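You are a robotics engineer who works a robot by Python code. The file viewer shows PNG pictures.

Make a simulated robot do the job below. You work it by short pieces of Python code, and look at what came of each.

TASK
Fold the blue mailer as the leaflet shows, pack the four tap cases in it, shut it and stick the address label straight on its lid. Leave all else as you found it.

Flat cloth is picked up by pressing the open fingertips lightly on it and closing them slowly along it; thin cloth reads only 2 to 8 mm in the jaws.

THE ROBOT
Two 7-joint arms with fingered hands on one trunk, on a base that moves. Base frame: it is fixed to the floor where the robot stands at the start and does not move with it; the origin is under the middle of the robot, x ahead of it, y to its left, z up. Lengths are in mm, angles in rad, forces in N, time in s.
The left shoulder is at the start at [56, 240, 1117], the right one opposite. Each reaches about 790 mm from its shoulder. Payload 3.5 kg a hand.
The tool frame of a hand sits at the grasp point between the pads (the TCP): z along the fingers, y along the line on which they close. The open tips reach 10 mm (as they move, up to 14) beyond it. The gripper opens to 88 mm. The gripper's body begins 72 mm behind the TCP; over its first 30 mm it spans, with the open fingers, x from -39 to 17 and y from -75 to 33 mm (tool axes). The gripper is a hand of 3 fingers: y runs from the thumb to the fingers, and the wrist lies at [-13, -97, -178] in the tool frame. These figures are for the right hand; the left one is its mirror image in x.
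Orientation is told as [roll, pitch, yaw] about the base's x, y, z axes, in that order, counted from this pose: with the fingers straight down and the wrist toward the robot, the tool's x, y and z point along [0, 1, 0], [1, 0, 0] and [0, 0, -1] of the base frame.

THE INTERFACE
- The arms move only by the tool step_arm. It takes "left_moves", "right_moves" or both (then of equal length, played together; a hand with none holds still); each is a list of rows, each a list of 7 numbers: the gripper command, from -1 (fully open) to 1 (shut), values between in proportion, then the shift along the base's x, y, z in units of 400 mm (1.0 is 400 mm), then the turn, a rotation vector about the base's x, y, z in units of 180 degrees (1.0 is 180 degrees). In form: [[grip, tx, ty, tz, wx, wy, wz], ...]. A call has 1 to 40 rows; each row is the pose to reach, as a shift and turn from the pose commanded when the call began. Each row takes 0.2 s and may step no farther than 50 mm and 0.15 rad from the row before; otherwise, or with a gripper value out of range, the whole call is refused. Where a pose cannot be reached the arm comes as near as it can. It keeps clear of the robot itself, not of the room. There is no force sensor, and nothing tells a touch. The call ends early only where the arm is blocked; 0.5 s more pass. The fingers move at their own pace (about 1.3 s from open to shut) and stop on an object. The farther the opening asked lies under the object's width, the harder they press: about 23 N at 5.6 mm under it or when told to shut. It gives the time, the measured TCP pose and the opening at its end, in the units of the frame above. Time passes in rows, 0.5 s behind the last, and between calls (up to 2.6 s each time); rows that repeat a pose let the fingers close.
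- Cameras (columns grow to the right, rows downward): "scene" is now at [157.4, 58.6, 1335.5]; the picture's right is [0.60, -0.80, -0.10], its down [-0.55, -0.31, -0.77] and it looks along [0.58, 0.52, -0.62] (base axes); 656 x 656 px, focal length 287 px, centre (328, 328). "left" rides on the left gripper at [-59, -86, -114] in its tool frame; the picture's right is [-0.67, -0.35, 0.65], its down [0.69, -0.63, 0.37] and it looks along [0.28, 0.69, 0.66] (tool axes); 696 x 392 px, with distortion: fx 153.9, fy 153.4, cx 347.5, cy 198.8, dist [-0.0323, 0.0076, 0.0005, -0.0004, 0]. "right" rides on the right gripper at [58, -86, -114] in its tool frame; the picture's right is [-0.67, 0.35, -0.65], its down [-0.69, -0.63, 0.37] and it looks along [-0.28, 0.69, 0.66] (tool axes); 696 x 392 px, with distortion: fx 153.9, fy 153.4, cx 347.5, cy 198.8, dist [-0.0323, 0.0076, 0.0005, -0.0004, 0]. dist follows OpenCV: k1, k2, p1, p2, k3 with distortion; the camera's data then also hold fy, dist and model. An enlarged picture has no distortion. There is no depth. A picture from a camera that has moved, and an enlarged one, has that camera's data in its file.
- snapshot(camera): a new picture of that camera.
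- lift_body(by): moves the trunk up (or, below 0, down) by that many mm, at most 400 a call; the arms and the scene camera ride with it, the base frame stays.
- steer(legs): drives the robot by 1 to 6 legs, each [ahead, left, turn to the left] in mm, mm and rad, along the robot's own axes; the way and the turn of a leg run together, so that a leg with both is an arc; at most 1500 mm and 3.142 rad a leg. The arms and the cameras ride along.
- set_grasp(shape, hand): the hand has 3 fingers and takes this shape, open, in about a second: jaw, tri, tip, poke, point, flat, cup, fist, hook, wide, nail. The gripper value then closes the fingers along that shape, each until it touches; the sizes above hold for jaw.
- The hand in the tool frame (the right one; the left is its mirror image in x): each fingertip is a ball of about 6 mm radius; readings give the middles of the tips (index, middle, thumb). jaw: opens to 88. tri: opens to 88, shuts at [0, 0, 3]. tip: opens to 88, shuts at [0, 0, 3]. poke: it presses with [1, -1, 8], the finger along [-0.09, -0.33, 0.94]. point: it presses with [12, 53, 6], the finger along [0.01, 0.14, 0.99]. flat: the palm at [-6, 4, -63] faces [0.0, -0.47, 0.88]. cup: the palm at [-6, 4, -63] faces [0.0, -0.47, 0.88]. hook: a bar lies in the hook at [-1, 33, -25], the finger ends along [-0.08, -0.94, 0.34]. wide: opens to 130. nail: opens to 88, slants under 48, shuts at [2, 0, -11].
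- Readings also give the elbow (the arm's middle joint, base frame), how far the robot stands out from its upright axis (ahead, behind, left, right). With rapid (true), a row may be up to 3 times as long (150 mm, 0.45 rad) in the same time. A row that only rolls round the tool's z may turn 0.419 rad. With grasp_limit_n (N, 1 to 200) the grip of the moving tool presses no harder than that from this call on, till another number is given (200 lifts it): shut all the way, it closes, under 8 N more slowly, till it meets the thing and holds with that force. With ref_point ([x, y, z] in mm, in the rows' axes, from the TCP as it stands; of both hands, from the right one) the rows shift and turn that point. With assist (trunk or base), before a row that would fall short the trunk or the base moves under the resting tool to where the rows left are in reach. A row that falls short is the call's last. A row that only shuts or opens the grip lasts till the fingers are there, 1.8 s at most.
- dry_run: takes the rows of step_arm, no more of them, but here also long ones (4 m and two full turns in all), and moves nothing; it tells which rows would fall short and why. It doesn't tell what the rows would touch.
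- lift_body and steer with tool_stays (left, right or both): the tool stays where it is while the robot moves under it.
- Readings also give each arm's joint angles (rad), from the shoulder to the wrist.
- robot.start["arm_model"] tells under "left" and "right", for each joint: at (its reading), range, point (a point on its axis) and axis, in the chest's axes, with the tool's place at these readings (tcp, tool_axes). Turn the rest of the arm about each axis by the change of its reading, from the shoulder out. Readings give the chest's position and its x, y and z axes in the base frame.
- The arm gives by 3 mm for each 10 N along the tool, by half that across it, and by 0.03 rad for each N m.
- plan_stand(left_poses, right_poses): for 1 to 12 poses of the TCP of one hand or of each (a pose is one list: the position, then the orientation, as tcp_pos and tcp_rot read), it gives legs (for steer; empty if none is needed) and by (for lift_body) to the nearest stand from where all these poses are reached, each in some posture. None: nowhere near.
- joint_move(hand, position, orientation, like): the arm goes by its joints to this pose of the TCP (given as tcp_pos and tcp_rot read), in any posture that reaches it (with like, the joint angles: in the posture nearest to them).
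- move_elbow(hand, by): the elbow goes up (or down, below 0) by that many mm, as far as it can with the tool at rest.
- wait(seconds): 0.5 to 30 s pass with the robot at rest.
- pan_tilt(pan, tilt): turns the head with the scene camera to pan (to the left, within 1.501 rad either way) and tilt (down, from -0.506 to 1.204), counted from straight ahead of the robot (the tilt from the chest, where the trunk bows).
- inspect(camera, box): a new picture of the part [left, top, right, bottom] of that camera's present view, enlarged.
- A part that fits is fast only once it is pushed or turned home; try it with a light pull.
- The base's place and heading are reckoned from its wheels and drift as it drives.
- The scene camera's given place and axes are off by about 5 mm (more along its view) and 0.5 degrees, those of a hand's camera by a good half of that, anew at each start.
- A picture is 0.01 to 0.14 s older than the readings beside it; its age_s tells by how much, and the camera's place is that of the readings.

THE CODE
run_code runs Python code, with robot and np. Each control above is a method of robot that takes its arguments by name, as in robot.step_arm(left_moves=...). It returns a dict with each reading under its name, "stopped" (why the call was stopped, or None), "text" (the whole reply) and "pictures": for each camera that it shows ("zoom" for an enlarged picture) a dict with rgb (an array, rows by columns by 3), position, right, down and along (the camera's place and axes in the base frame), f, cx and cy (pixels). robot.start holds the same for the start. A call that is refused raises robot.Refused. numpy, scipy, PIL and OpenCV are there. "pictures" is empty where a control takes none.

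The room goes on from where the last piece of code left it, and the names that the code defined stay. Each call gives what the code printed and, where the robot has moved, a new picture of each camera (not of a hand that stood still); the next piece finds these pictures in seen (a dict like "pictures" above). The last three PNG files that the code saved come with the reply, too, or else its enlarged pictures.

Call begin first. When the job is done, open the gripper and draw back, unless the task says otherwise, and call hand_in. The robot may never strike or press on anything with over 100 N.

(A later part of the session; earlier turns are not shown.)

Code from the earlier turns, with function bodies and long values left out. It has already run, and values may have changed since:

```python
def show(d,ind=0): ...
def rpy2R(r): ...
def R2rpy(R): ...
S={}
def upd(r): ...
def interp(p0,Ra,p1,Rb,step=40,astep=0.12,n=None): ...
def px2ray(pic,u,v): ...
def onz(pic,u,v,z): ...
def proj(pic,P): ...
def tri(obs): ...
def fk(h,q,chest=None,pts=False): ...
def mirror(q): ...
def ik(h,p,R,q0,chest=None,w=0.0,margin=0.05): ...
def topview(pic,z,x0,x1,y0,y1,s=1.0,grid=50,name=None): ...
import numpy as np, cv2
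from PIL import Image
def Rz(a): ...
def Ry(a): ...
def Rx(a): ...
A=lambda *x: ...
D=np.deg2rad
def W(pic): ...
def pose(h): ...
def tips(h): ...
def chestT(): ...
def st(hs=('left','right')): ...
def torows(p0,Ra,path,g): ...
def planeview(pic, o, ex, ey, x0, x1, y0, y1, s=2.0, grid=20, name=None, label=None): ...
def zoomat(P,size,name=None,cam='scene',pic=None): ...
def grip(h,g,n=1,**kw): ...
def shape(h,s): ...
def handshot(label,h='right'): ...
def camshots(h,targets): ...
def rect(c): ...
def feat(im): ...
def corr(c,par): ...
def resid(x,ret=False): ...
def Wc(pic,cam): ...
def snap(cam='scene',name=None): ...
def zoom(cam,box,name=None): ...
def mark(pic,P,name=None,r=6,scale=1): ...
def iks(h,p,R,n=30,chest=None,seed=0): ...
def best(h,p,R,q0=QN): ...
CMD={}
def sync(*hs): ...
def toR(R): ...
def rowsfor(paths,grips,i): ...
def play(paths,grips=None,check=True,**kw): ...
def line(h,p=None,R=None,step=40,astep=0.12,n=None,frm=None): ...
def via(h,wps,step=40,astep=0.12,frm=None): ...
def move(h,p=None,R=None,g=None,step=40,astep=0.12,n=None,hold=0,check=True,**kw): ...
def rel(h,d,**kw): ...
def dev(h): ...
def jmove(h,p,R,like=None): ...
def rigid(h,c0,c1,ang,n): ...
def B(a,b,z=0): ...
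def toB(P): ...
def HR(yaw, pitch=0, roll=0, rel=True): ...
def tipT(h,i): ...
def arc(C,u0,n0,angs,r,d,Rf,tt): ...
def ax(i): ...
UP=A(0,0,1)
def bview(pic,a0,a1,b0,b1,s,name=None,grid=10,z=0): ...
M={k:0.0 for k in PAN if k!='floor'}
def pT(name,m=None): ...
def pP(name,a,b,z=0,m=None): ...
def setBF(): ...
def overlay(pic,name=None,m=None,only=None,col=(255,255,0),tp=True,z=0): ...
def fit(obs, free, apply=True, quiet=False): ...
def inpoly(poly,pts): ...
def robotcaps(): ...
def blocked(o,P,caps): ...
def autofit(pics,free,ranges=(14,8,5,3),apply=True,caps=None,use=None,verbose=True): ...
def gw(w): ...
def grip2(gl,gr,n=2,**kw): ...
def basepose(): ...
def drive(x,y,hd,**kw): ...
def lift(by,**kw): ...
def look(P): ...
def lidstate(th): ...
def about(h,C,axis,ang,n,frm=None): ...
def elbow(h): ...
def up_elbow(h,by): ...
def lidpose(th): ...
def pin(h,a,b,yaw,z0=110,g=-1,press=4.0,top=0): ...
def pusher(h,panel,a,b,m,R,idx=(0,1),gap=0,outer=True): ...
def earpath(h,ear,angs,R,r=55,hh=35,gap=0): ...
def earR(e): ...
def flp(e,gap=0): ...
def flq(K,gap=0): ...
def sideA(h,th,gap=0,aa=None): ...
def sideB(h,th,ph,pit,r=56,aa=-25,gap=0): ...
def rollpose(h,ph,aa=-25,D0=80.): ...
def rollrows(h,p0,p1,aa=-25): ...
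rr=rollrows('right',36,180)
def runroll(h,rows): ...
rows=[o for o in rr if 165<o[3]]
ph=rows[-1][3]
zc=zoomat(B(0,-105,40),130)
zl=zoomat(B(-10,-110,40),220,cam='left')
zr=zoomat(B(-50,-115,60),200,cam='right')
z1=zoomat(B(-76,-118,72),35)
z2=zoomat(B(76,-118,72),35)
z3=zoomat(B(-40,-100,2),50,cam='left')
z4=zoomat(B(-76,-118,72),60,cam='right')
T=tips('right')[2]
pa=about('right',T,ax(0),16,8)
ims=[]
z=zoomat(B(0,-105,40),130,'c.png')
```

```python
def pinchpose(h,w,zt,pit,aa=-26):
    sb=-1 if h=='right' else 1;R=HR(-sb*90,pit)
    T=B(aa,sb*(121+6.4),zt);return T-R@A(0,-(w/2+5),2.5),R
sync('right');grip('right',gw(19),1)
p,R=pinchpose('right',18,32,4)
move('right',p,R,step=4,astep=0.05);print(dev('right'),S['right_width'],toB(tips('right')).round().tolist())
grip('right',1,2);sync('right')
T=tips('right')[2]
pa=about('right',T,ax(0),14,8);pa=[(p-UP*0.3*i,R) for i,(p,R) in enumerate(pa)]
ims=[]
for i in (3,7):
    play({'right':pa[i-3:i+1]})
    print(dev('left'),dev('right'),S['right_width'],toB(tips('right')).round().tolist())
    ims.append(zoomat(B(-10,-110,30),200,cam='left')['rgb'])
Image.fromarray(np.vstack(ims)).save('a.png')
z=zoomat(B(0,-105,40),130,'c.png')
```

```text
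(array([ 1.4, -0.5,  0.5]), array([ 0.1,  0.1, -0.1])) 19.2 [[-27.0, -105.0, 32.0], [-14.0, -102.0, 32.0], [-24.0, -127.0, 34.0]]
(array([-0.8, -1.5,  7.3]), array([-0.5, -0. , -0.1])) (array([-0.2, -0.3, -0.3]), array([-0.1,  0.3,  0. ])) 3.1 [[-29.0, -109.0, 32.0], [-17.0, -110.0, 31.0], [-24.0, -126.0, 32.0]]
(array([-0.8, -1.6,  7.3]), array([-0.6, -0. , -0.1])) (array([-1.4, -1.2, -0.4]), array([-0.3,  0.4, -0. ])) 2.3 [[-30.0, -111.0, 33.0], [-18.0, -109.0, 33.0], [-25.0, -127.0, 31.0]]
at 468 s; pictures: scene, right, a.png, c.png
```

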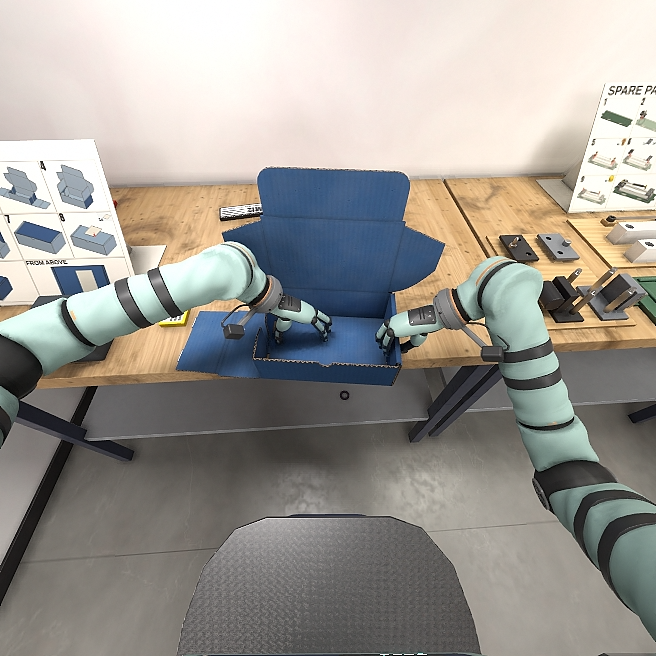

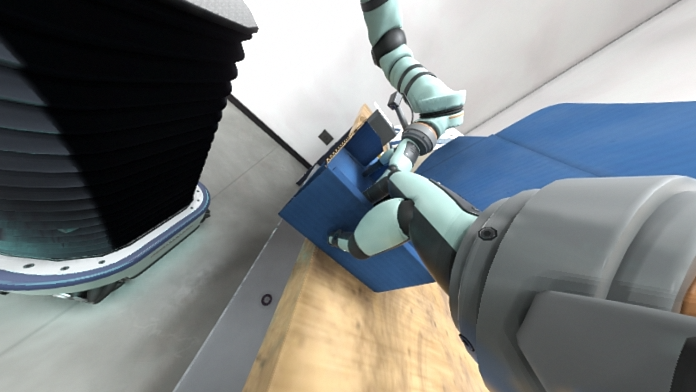

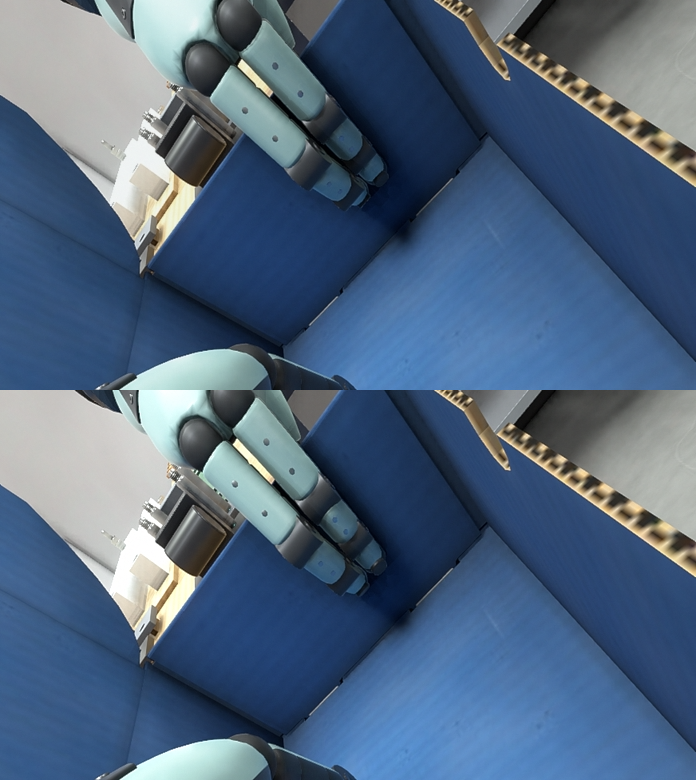

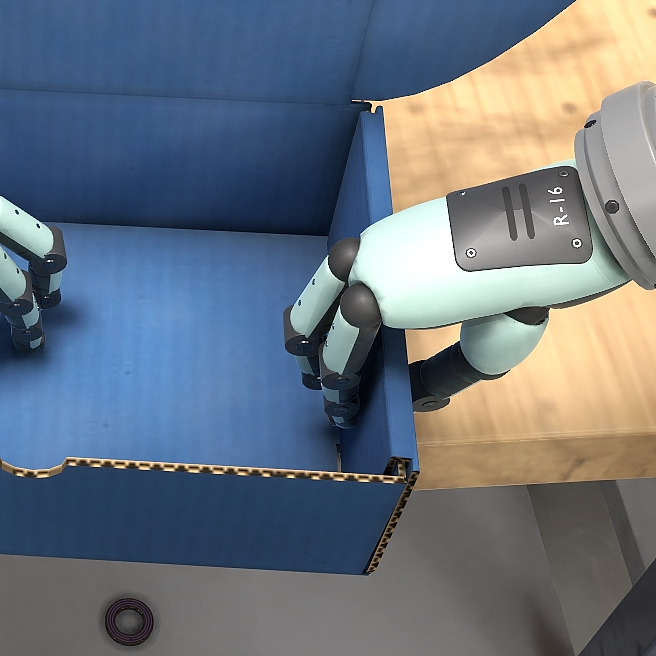

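```python
T=tips('right')[2]
play({'right':about('right',T,ax(0),-16,6)})
grip('right',gw(45),2)
rel('right',[0,0,75],step=15)
move('right',B(-20,-230,150),HR(70))
M.update(sR=90,tR=90,iR=90)
zc=zoomat(B(0,-105,40),150,'c.png');zl=zoomat(B(-10,-110,30),200,cam='left',name='a.png')
z=zoomat(B(20,0,80),380);autofit(z,['x','y','yaw','K','F','lid','fR','fL','eKL','eFL','sR']);overlay(z,'b.png');
```

```text
{'x': 551.5, 'y': 101.0, 'yaw': -6.6, 'K': 86.0, 'F': 86.5, 'lid': 1.9, 'fR': 6.6, 'fL': 2.4, 'eKL': 91.5, 'eFL': 92.0, 'sR': 89.6} n 184 med 0.15 inl {'F': 28, 'eFL': 9, 'eFR': 1, 'eKL': 7, 'eKR': 0, 'fL': 8, 'fR': 27, 'iL': 21, 'iR': 10, 'lid': 3, 'sL': 12, 'sR': 9, 'tuck': 42}
at 474 s; pictures: scene, right, c.png, a.png, b.png
```

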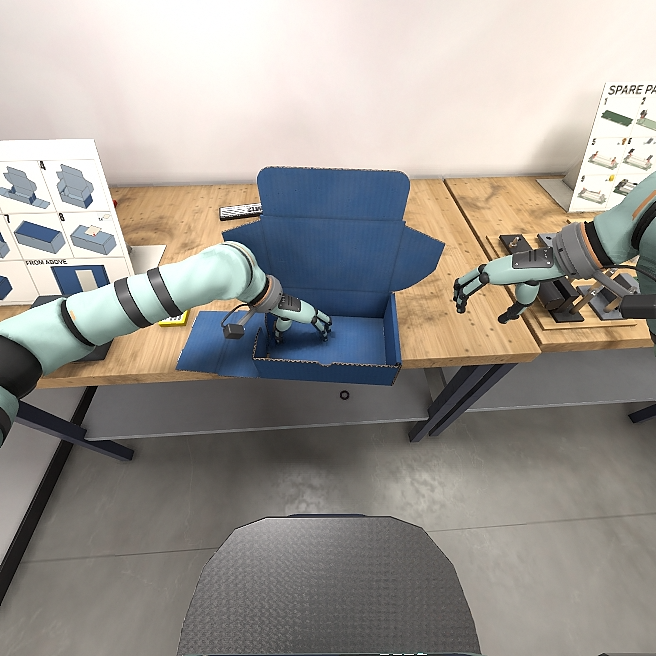

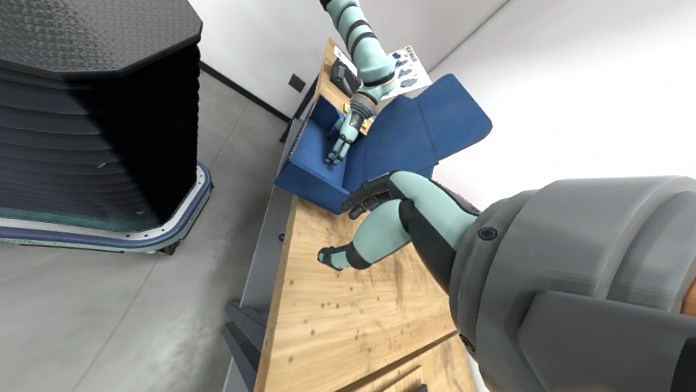

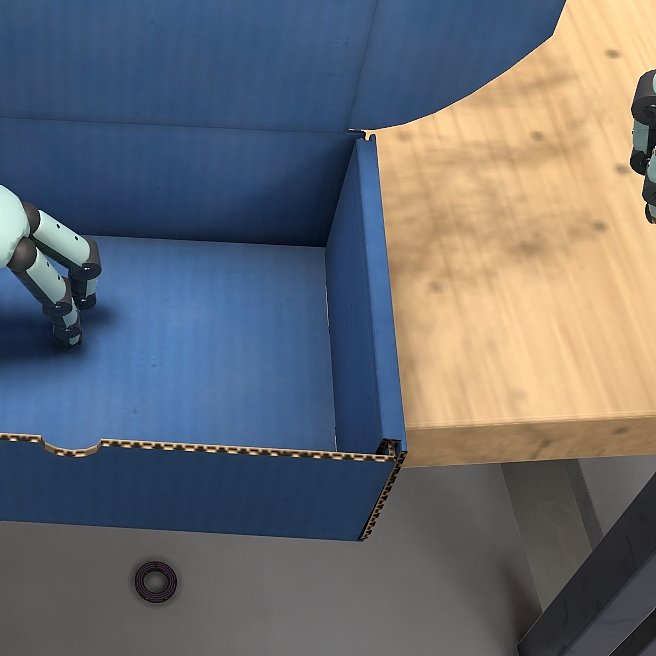

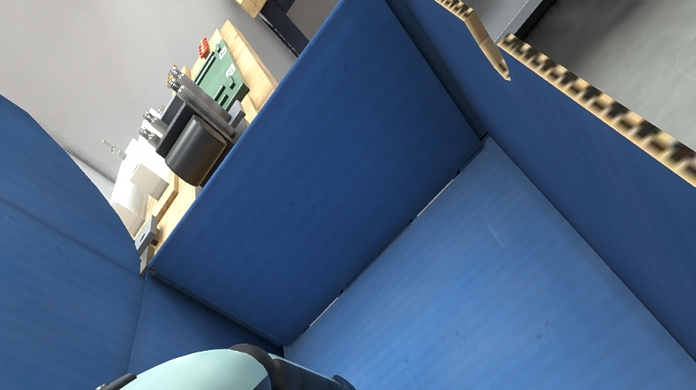

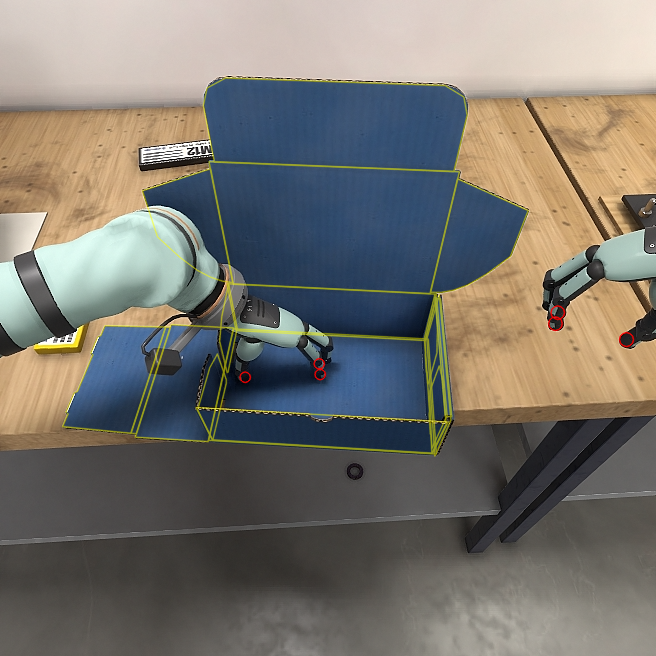

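```python
rel('left',[0,0,20]);rel('left',[0,0,100]);move('left',[480,330,990],HR(-55))
Rr=HR(86)
move('right',B(0,-118,120),Rr,g=gw(40));sync('right');move('right',B(0,-118,52),Rr,step=15)
grip('right',1,2,grasp_limit_n=15);print(S['right_width'],dev('right'))
c0=B(0,0,0);c1=A(556,-50,825)
play({'right':rigid('right',c0,c1,D(13),16)})
rel('right',[0,0,-2])
grip('right',gw(40),2,grasp_limit_n=200);rel('right',[0,0,70],step=15)
M.update(x=556,y=-50,yaw=6.4);setBF()
z=zoomat(B(20,0,80),460);autofit(z,['x','y','yaw','K','F'],ranges=(25,14,8,4));overlay(z,'b.png');st()
```

```text
6.0 (array([-1.6,  0. , -1.7]), array([-0. ,  0.3, -0.2]))
{'x': 570.4, 'y': -50.8, 'yaw': -0.5, 'K': 86.1, 'F': 86.3} n 197 med 0.19 inl {'F': 27, 'eFR': 2, 'eKR': 1, 'fL': 27, 'fR': 9, 'iL': 37, 'iR': 8, 'lid': 3, 'sL': 23, 'sR': 8, 'tuck': 43}
left [480.5 328.9 989.6] [  0.1  -0.1 -61.7] w 73.7 jaw elb [ 251.  638. 1183.] q [ 1.06  1.74 -0.74  2.33  2.15 -1.    0.11]
   tips [[496.1, 289.5, 985.9], [509.8, 294.1, 986.3], [459.2, 368.2, 987.3]]
right [ 567.8 -167.8  945. ] [ 0.1  0.  92.1] w 38.9 jaw elb [ 335. -317.  990.] q [ 0.89  0.85 -0.12  1.54  2.5  -2.36 -0.14]
   tips [[562.8, -142.1, 941.8], [576.4, -141.5, 941.6], [568.6, -194.6, 942.3]]
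stopped None t 490.6 base [ 75. 124.] -0.048 chest [ 102.  123. 1118.]
at 491 s; pictures: scene, right, left, b.png
```

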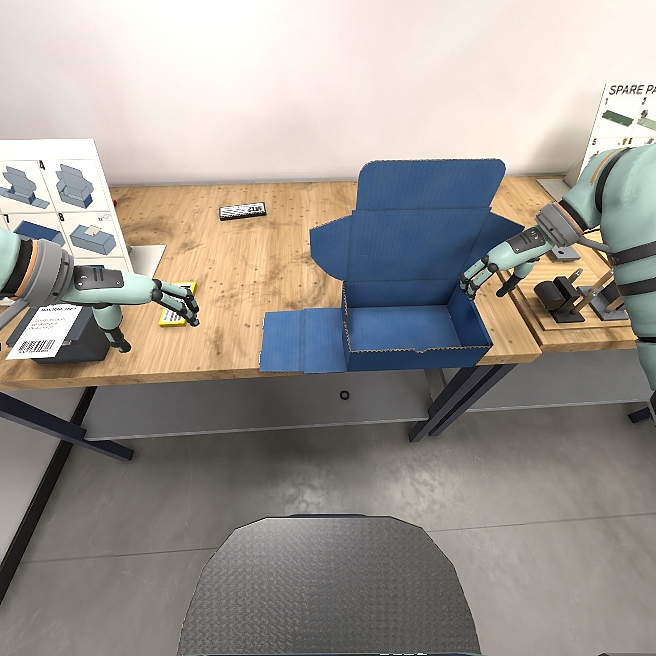

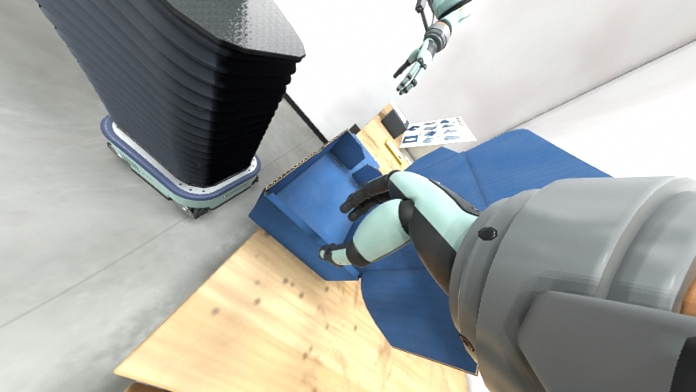

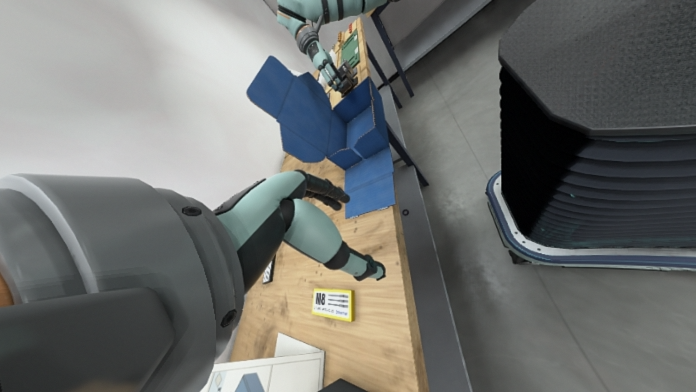

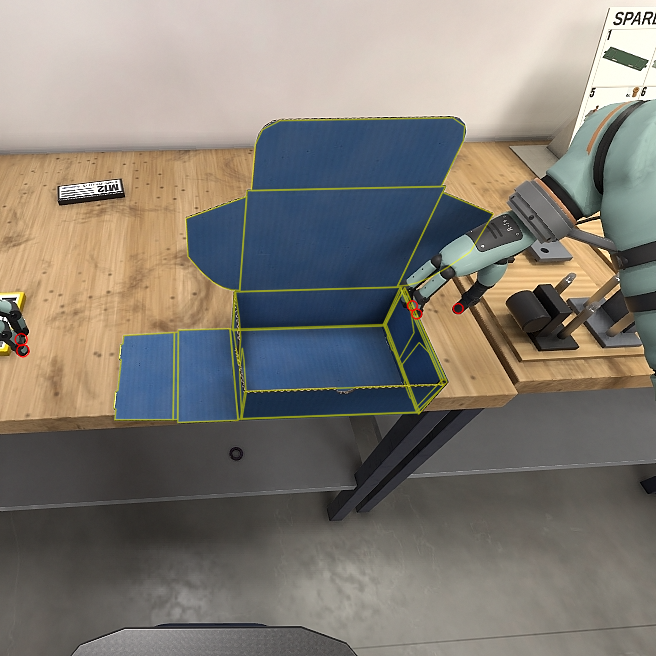

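```python
move('right',[490,-150,1020],HR(70))
drive(75,-75,3);look([600,-50,850])
z=zoomat(B(20,0,80),460);autofit(z,['x','y','yaw','K','F'])
move('right',B(0,-118,125),HR(84),g=gw(40));sync('right');move('right',B(0,-118,52),HR(84),step=15)
grip('right',1,2,grasp_limit_n=8)
Pw=pP('F',-76.5-50,85,-1.4);Rl=HR(-28)
q,e,ea=best('left',Pw+UP*80,Rl);print(q.round(2),e)
try: move('left',Pw+UP*80,Rl,g=gw(45))
except RuntimeError: jmove('left',Pw+UP*80,Rl,like=q);grip('left',gw(45))
sync('left');move('left',Pw,Rl,step=15);grip('left',1,2,grasp_limit_n=8)
C=B(0,-118,0)
play({'left':about('left',C,UP,8,6),'right':about('right',C,UP,8,6)})
grip2(gw(45),gw(40),grasp_limit_n=200)
play({h:line(h,CMD[h][0]+UP*75,step=15) for h in('left','right')})
move('left',B(-40,290,150),HR(-65))
M.update(x=554,yaw=M['yaw']+7.5);setBF()
z=zoomat(B(20,0,80),460);autofit(z,['x','y','yaw','K','F','fL','eKL','eFL']);overlay(z,'b.png');st()
print([toB(pP('fL',a,b)).round(1) for a,b in((219,179),(192,162),(164,134))])
topview(z,820,400,760,-250,450,1.5,50,'c.png');
```

```text
base [ 76. -80.] 3.3
{'x': 570.7, 'y': -52.4, 'yaw': -0.6, 'K': 86.0, 'F': 86.2} n 233 med 0.2 inl {'F': 28, 'K': 0, 'eFL': 6, 'eFR': 1, 'eKL': 20, 'eKR': 0, 'fL': 27, 'fR': 27, 'iL': 28, 'iR': 8, 'lid': 3, 'sL': 20, 'sR': 9, 'tuck': 42}
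[ 1.    0.83 -0.6   2.36  1.59 -2.02  1.49] 0.23893998409750986
{'x': 553.0, 'y': -53.3, 'yaw': 7.7, 'K': 85.9, 'F': 86.4, 'fL': 2.0, 'eKL': 91.3, 'eFL': 88.4} n 222 med 0.21 inl {'F': 28, 'eFL': 10, 'eFR': 1, 'eKL': 19, 'fL': 27, 'fR': 8, 'iL': 34, 'iR': 10, 'lid': 3, 'sL': 21, 'sR': 9, 'tuck': 42}
left [533.1 238.4 972.1] [ -0.3  -0.6 -65.8] w 44.2 jaw elb [ 239.  451. 1136.] q [ 0.95  1.55 -0.65  1.87  2.42 -1.3  -0.35]
   tips [[540.5, 210.0, 969.4], [552.5, 216.8, 969.4], [520.9, 264.8, 968.8]]
right [ 568.  -169.8  950.3] [-0.1  0.  91.3] w 38.8 jaw elb [ 407. -427.  970.] q [ 0.98  0.64 -0.29  1.78  2.15 -2.11  0.14]
   tips [[561.5, -144.7, 946.3], [576.3, -143.4, 947.5], [568.5, -196.5, 948.1]]
stopped None t 513.8 base [ 76. -80.] 0.057 chest [ 103.  -76. 1117.]
[array([ 80.7, 178.9, 141. ]), array([ 80.2, 161.9, 114. ]), array([ 80.2, 133.9,  86. ])]
at 514 s; pictures: scene, right, left, b.png, c.png
```

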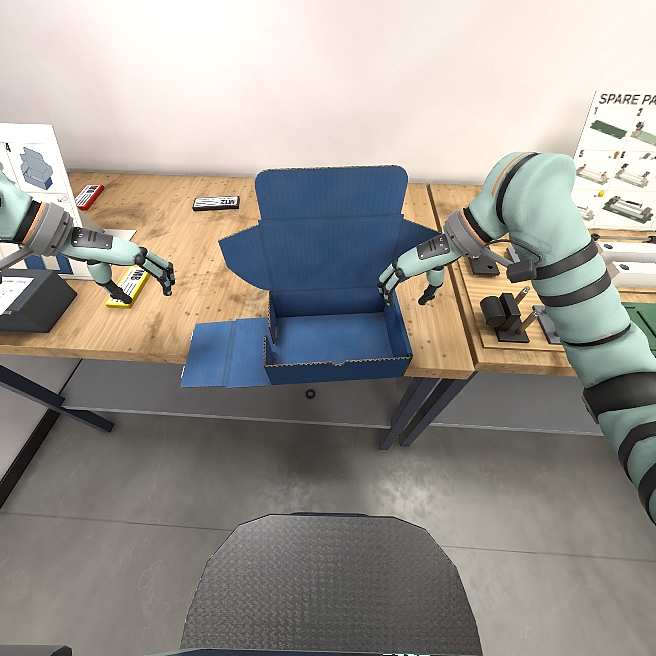

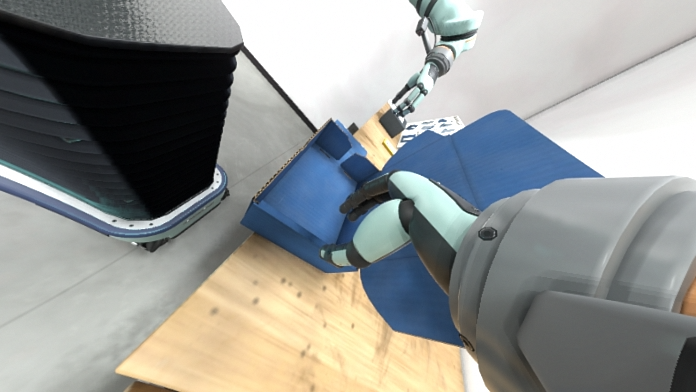

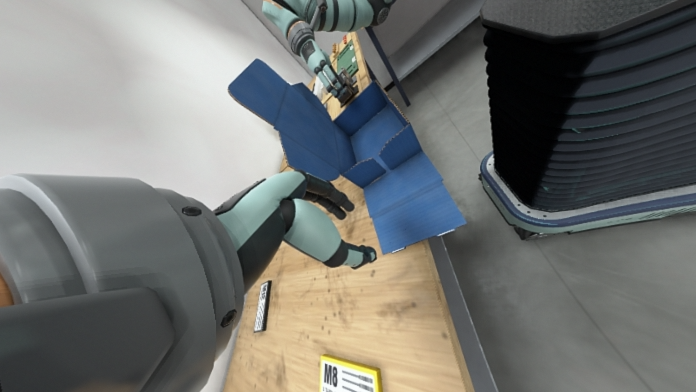

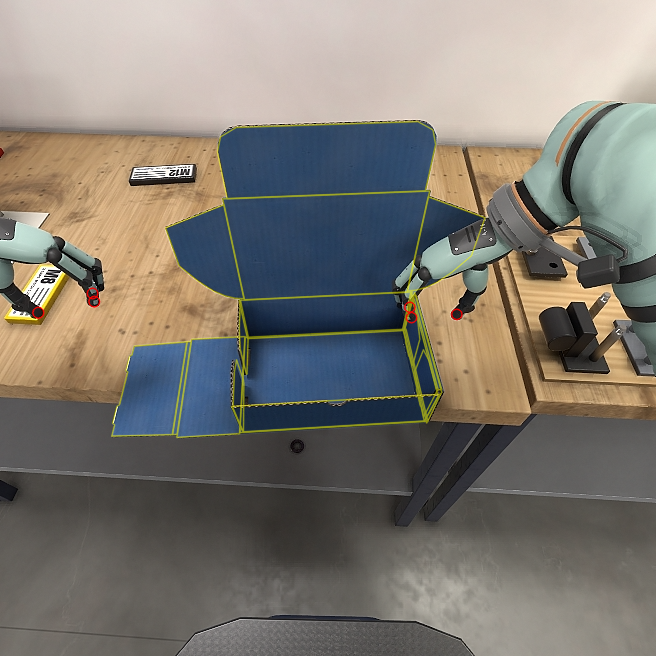

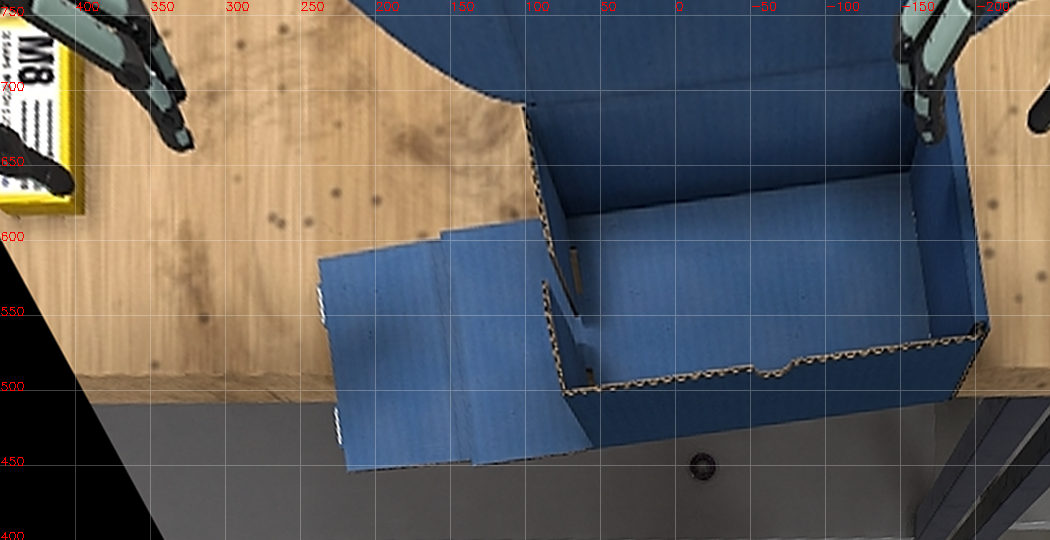

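```python
pin('right',10,-48,80,z0=127,g=gw(72),press=7)
move('left',B(-35,345,120),HR(-80,-30),g=gw(68));grip('left',gw(68),2);st(['left'])
if elbow('left')[2]>930: up_elbow('left',900-elbow('left')[2])
p0=sideA('left',0,gap=24)
play({'left':via('left',[(p0[0]+ax(1)*55+UP*60,p0[1]),(p0[0]+ax(1)*55,p0[1],25),p0+(15,)])});st(['left'])
z=zoomat(B(-30,230,0),300);overlay(z,'a.png')
play({'left':via('left',[sideA('left',t) for t in range(0,51,5)])})
M.update(sL=45,tL=9,iL=9)
z=zoomat(B(0,140,50),300);autofit(z,['x','y','yaw','sL','iL'],ranges=(20,12,6,3));overlay(z,'b.png');print(dev('left'),dev('right'))
```

```text
pin right 1.1 (array([-0.2,  1.3,  7.4]), array([ 0.7, -0.4,  0. ])) [[12.0, -6.0, 6.0], [26.0, -7.0, 7.0], [4.0, -90.0, 7.0]]
left [471.8 283.4 941.6] [ -0.6 -30.1 -72.3] w 70.0 jaw elb [ 147.  459. 1041.] q [ 0.09  1.35  0.11  1.75  2.88 -1.42 -0.93]
   tips [[477.9, 247.5, 957.1], [491.3, 250.7, 958.9], [461.5, 315.7, 918.7]]
stopped None t 520.9 base [ 76. -80.] 0.057 chest [ 102.  -76. 1114.]
left elbow [198. 373. 901.] None (array([ 0. , -1.1, -1.4]), array([-0.4,  0.3, -0.2]))
left [465.6 228.9 760.6] [ -0.5 -46.1 -68.2] w 70.0 jaw elb [175. 245. 821.] q [ 0.25  0.22  0.63  1.48  2.44 -2.29 -0.68]
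   tips [[472.2, 198.9, 785.4], [485.2, 203.5, 787.5], [456.0, 253.3, 729.2]]
stopped None t 524.7 base [ 76. -80.] 0.057 chest [ 100.  -76. 1116.]
{'x': 553.5, 'y': -52.9, 'yaw': 7.7, 'sL': 43.1, 'iL': 10.6} n 170 med 0.2 inl {'F': 27, 'eFL': 8, 'eFR': 1, 'eKL': 21, 'fL': 27, 'iL': 37, 'iR': 4, 'lid': 2, 'sL': 21, 'sR': 5, 'tuck': 12}
(array([-0.3, -1.5, -1.8]), array([-0.2,  0.1, -0.3])) (array([-0.4,  2. ,  7.8]), array([ 0.5, -0.2,  0.1]))
at 527 s; pictures: scene, right, left, a.png, b.png
```

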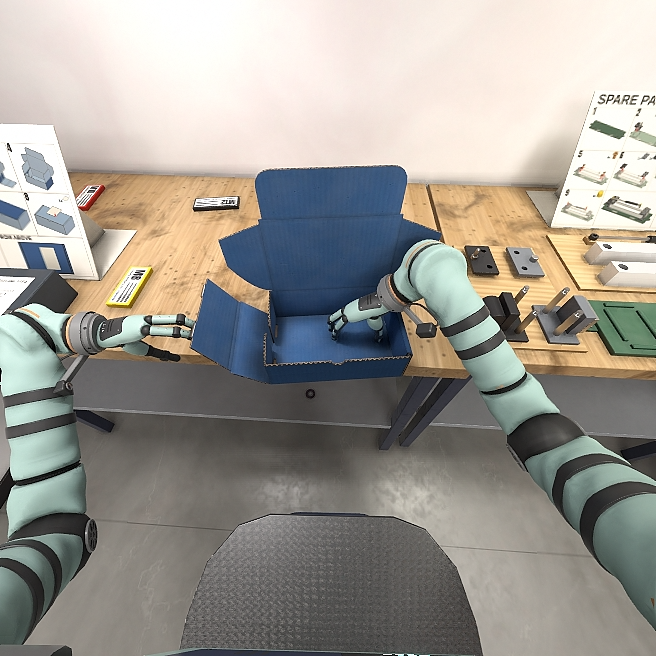

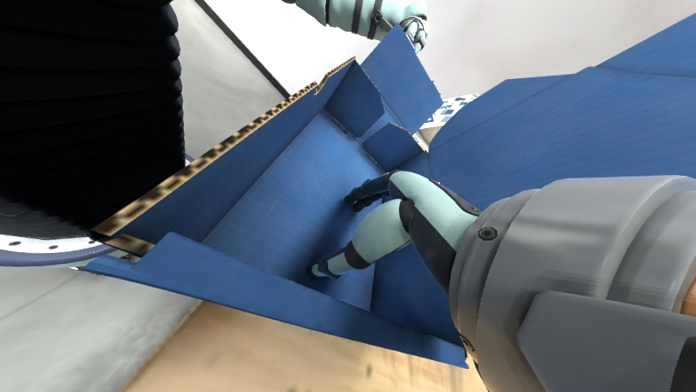

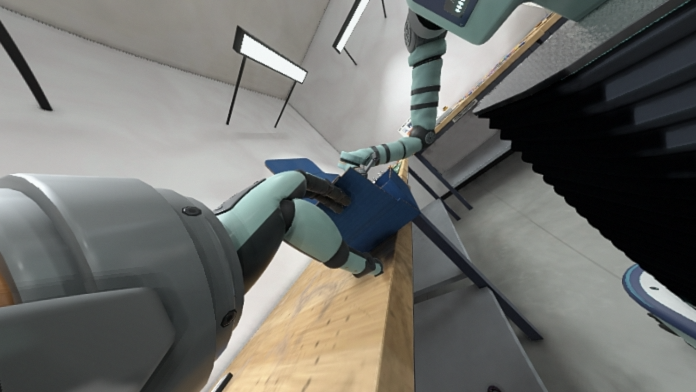

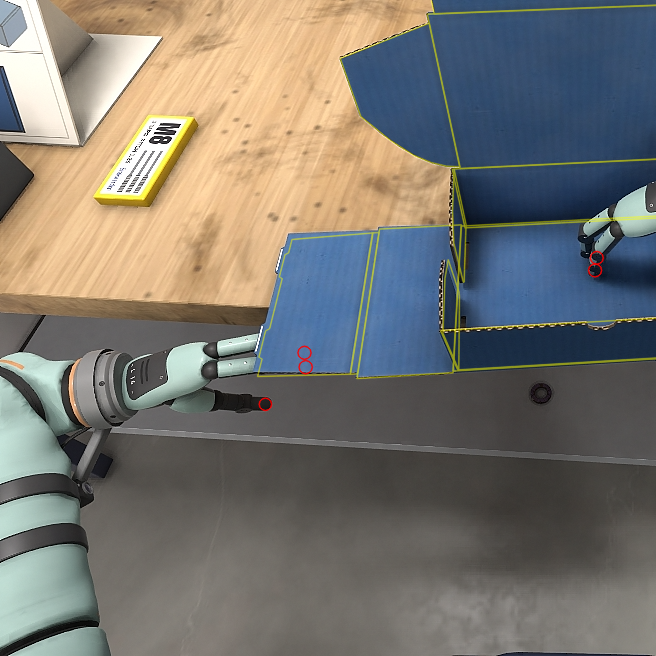

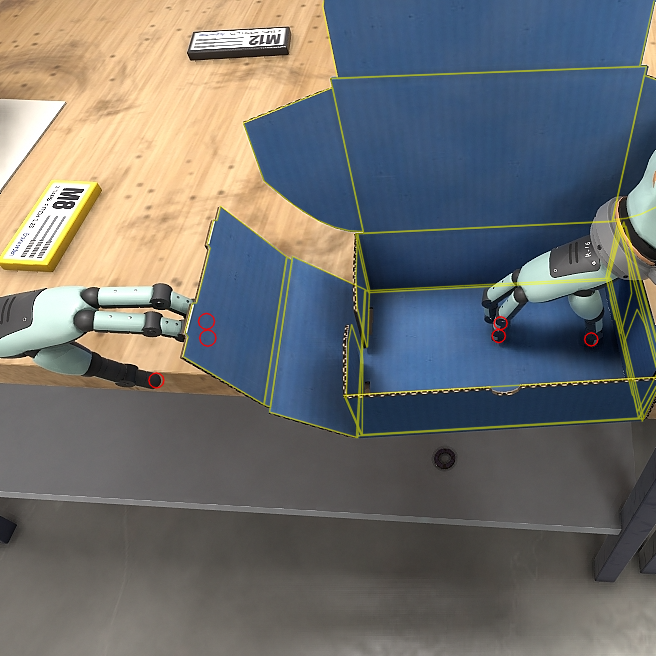

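```python
play({'left':via('left',[sideB('left',t,20+(t-45)/45*6,-43+(t-45)/45*5,aa=np.interp(t,[45,70],[-30,-25])) for t in range(50,91,5)]+[sideB('left',90,32,-38)])})
M.update(sL=89,tL=16,iL=16)
z=zoomat(B(0,100,80),300);autofit(z,['x','y','yaw','K','F','sL','iL'],ranges=(15,10,6,3));overlay(z,'a.png');print(dev('left'),dev('right'))
assert abs(M['sL']-90)<4
rr=rollrows('left',36,180)
rows=[o for o in rr if o[3]<=160]
runroll('left',rows);ph=rows[-1][3]
M.update(sL=90,tL=ph/2,iL=ph/2)
z=zoomat(B(0,105,50),160,'b.png');print(ph,dev('left'),dev('right'),S['left_width'],toB(tips('left')).round())
z=zoomat(B(-10,110,40),220,cam='right');overlay(z,'c.png',only=['sL','tL','iL','floor']);
```

```text
{'x': 553.4, 'y': -53.7, 'yaw': 7.8, 'K': 86.0, 'F': 86.6, 'sL': 90.4, 'iL': 13.5} n 139 med 0.17 inl {'F': 28, 'eFL': 3, 'eFR': 2, 'fL': 27, 'fR': 5, 'iL': 26, 'iR': 5, 'lid': 3, 'sL': 10, 'sR': 9, 'tuck': 17}
(array([-0.6, -0.7, -0.6]), array([-0.5,  0.1, -0.2])) (array([-0.4,  1.9,  7.8]), array([ 0.6, -0.2,  0.2]))
159.5 (array([ 0.5, -1.5, -0.5]), array([-0.2,  0.4,  0.1])) (array([1.8, 0.4, 5.9]), array([ 0.6, -0.1, -0. ])) 24.6 [[-31.  92.  37.]
 [-16.  90.  36.]
 [-26. 125.  41.]]
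at 535 s; pictures: scene, left, a.png, b.png, c.png
```

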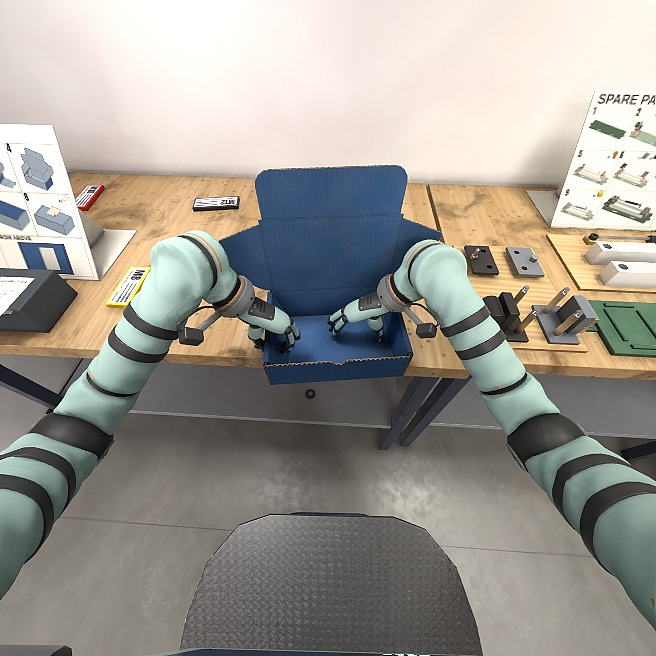

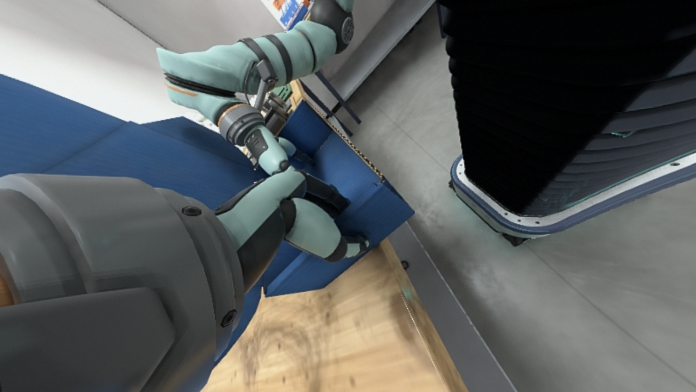

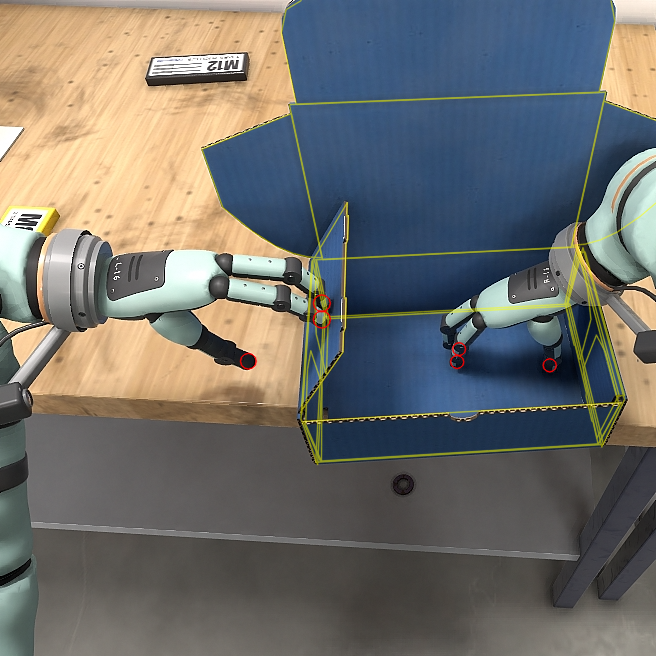

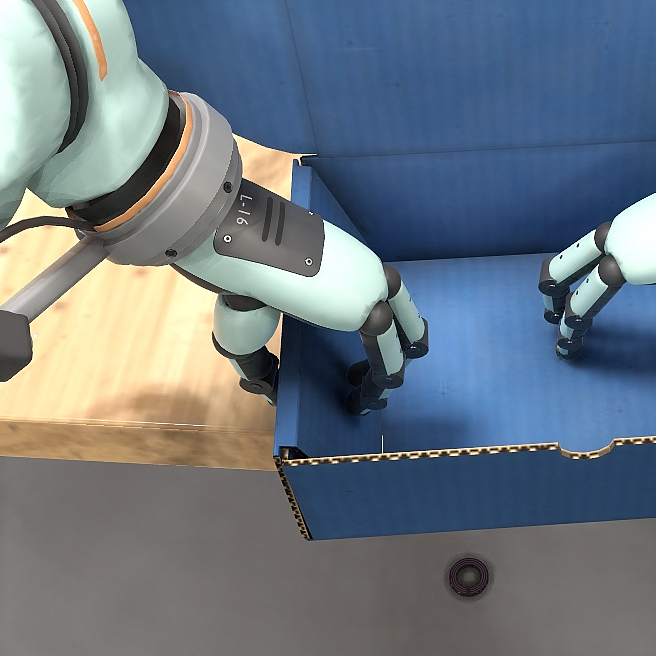

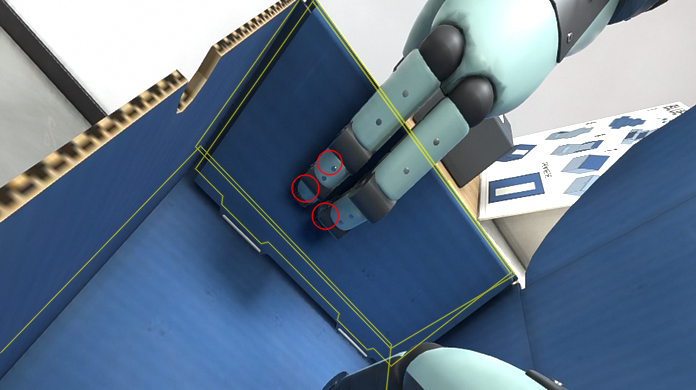

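```python
sync('left')
p,R=pinchpose('left',23,32,5)
move('left',p,R,step=4,astep=0.05)
grip('left',1,2);sync('left');print(S['left_width'],toB(tips('left')).round().tolist())
T=tips('left')[2]
pa=about('left',T,-ax(0),15,8);pa=[(p-UP*0.25*i,R) for i,(p,R) in enumerate(pa)]
print(toB(pa[-1][0]+pa[-1][1]@tipT('left',0)).round())
ims=[]
for i in (3,7):
    play({'left':pa[i-3:i+1]})
    print(dev('left'),dev('right'),S['left_width'],toB(tips('left')).round().tolist())
    ims.append(zoomat(B(-10,110,30),200,cam='right')['rgb'])
Image.fromarray(np.vstack(ims)).save('a.png')
z=zoomat(B(0,105,40),130,'c.png')
```

```text
19.7 [[-32.0, 94.0, 29.0], [-17.0, 93.0, 30.0], [-26.0, 124.0, 33.0]]
[-32.  94.  35.]
(array([ 0.4,  2.9, -1.2]), array([0.3, 0. , 0.3])) (array([1.6, 1.4, 6.8]), array([ 0.6, -0.3, -0. ])) 16.9 [[-31.0, 101.0, 32.0], [-17.0, 100.0, 32.0], [-25.0, 124.0, 32.0]]
(array([ 0. ,  2.5, -2. ]), array([0.5, 0.2, 0.1])) (array([1.9, 0.9, 6.7]), array([ 0.7, -0.1, -0. ])) 14.8 [[-31.0, 102.0, 34.0], [-17.0, 101.0, 34.0], [-27.0, 121.0, 32.0]]
at 539 s; pictures: scene, left, a.png, c.png
```

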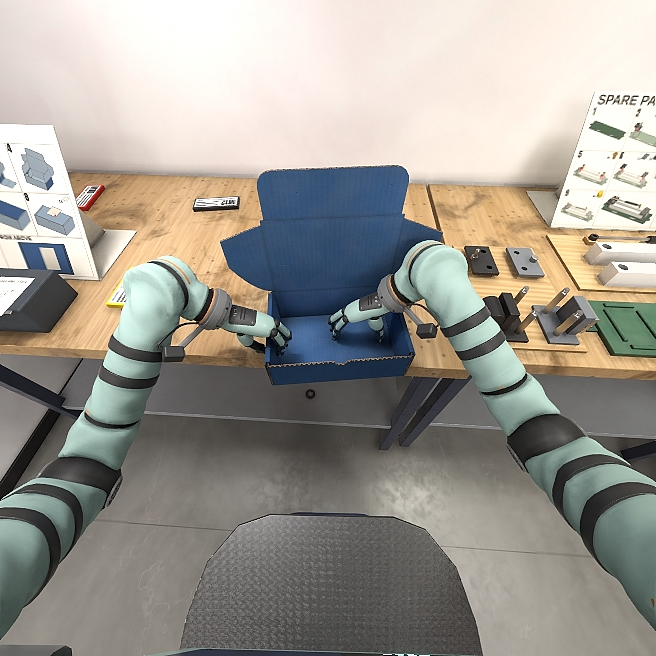

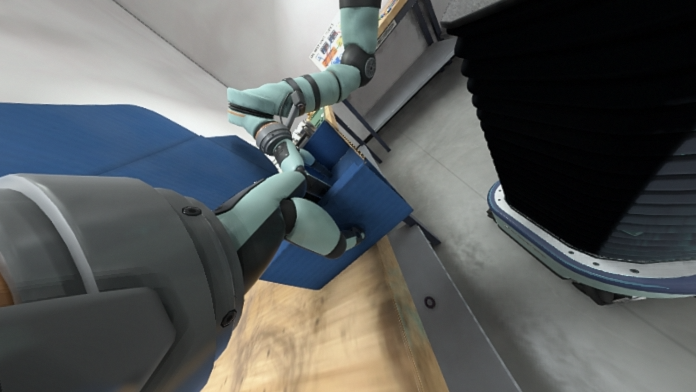

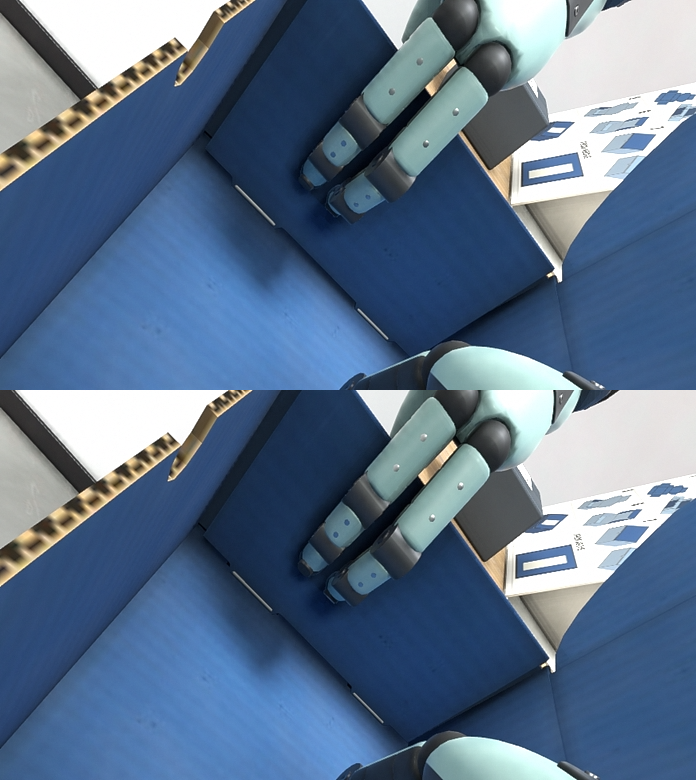

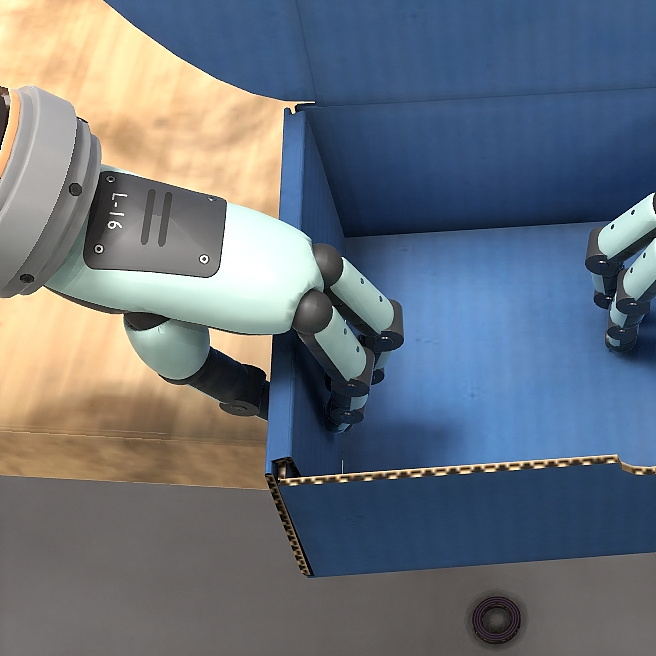

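```python
grip('left',gw(17.5),1);sync('left')
T=tips('left')[2]
pa=about('left',T,ax(0),14,5);play({'left':pa});print(dev('left'),S['left_width'],toB(tips('left')).round().tolist())
grip('left',1,2);sync('left');print(S['left_width'],toB(tips('left')).round().tolist())
T=tips('left')[2]
pa=about('left',T,-ax(0),14,8);pa=[(p-UP*0.3*i+ax(1)*0.3*i,R) for i,(p,R) in enumerate(pa)]
ims=[]
for i in (3,7):
    play({'left':pa[i-3:i+1]})
    print(dev('left'),dev('right'),S['left_width'],toB(tips('left')).round().tolist())
    ims.append(zoomat(B(-10,110,30),200,cam='right')['rgb'])
Image.fromarray(np.vstack(ims)).save('a.png')
z=zoomat(B(0,105,40),130,'c.png')
```

```text
(array([-0.7, -0.4, -0.1]), array([-0. ,  0.1, -0.2])) 17.7 [[-33.0, 100.0, 29.0], [-18.0, 100.0, 29.0], [-28.0, 122.0, 31.0]]
7.8 [[-36.0, 106.0, 28.0], [-18.0, 106.0, 29.0], [-27.0, 122.0, 30.0]]
(array([-0.6, -0.6,  1.3]), array([ 0.1,  0.1, -0. ])) (array([1.1, 0.1, 7.7]), array([ 0.7, -0.1, -0. ])) 5.4 [[-33.0, 107.0, 30.0], [-19.0, 106.0, 30.0], [-28.0, 122.0, 31.0]]
(array([ 0.4, -1.4,  0.9]), array([ 0.2, -0.2, -0.4])) (array([1.2, 0. , 7.8]), array([ 0.6, -0.1, -0. ])) 5.0 [[-32.0, 106.0, 30.0], [-16.0, 106.0, 30.0], [-26.0, 122.0, 29.0]]
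at 546 s; pictures: scene, left, a.png, c.png
```

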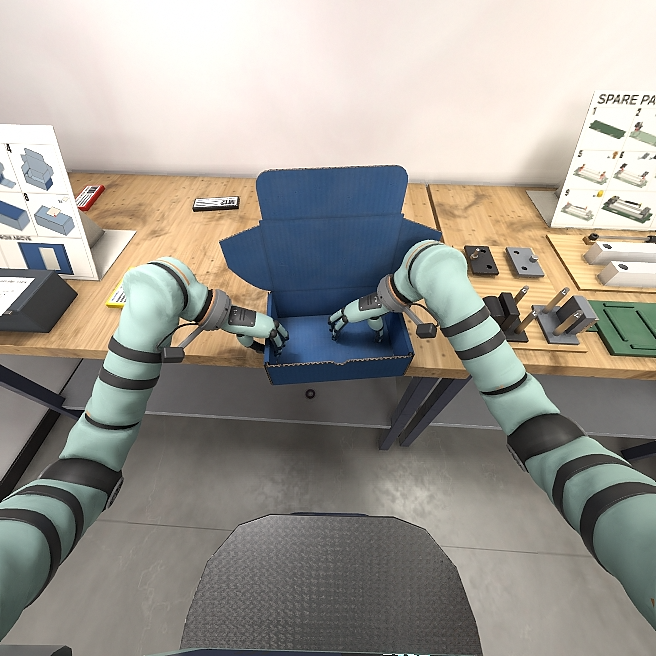

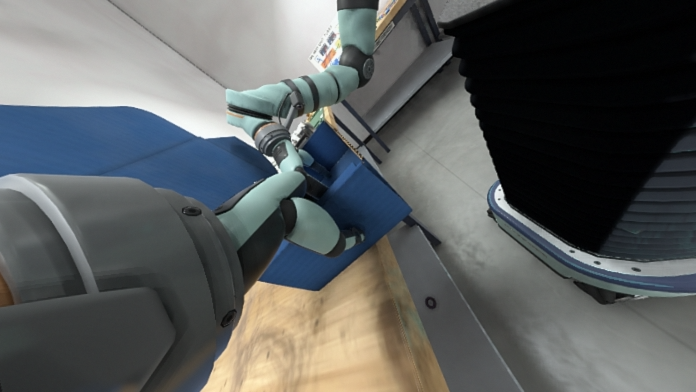

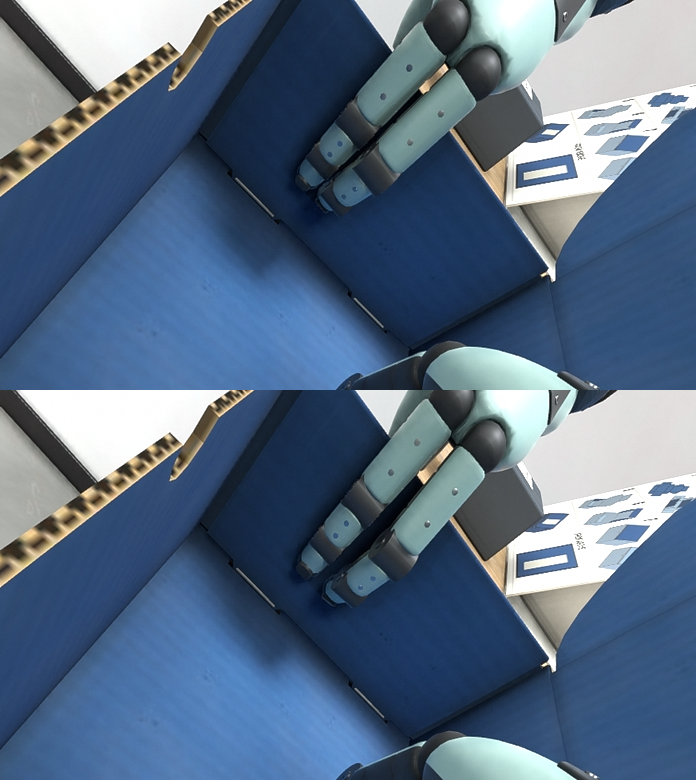

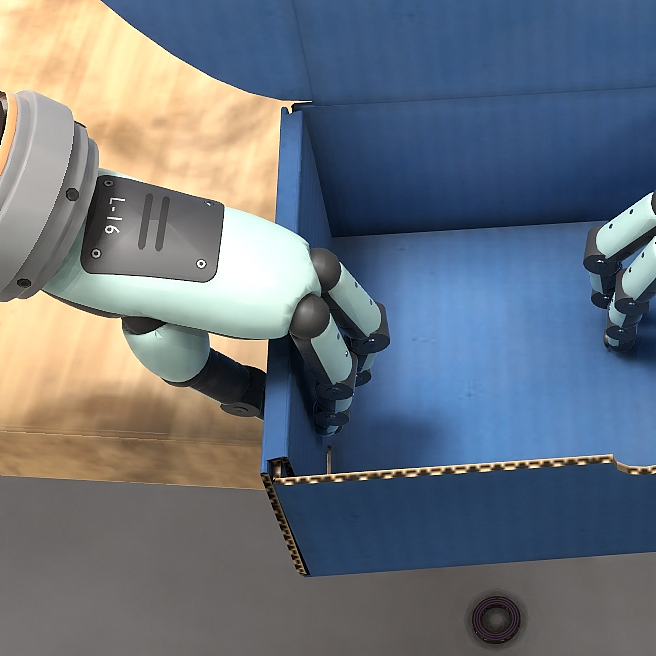

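```python
T=tips('left')[2]
play({'left':about('left',T,ax(0),17,6)})
i1=zoomat(B(-10,110,30),200,cam='right')['rgb']
grip('left',gw(45),2)
rel('left',[0,0,80],step=15)
move('left',B(-20,230,150),HR(-70))
i2=zoomat(B(-10,110,30),200,cam='right')['rgb']
Image.fromarray(np.vstack([i1,i2])).save('a.png')
rel('right',[0,0,20]);rel('right',[0,0,100]);move('right',B(-50,-200,170),HR(60))
M.update(sL=90,tL=90,iL=90,eKL=90,eFL=90,eKR=90,eFR=90)
z=zoomat(B(20,0,80),340);autofit(z,['x','y','yaw','K','F','lid','fR','fL','sL','sR']);overlay(z,'b.png')
z=zoomat(B(0,0,40),190,'c.png')
```

```text
{'x': 555.6, 'y': -55.8, 'yaw': 8.3, 'K': 87.3, 'F': 85.3, 'lid': 0.7, 'fR': 6.4, 'fL': 2.6, 'sL': 89.1, 'sR': 87.7} n 171 med 0.15 inl {'F': 28, 'K': 1, 'eFL': 3, 'eFR': 1, 'eKL': 1, 'fL': 27, 'fR': 27, 'iL': 4, 'iR': 9, 'lid': 3, 'sL': 10, 'sR': 10, 'tuck': 42}
at 557 s; pictures: scene, right, left, a.png, b.png, c.png
```

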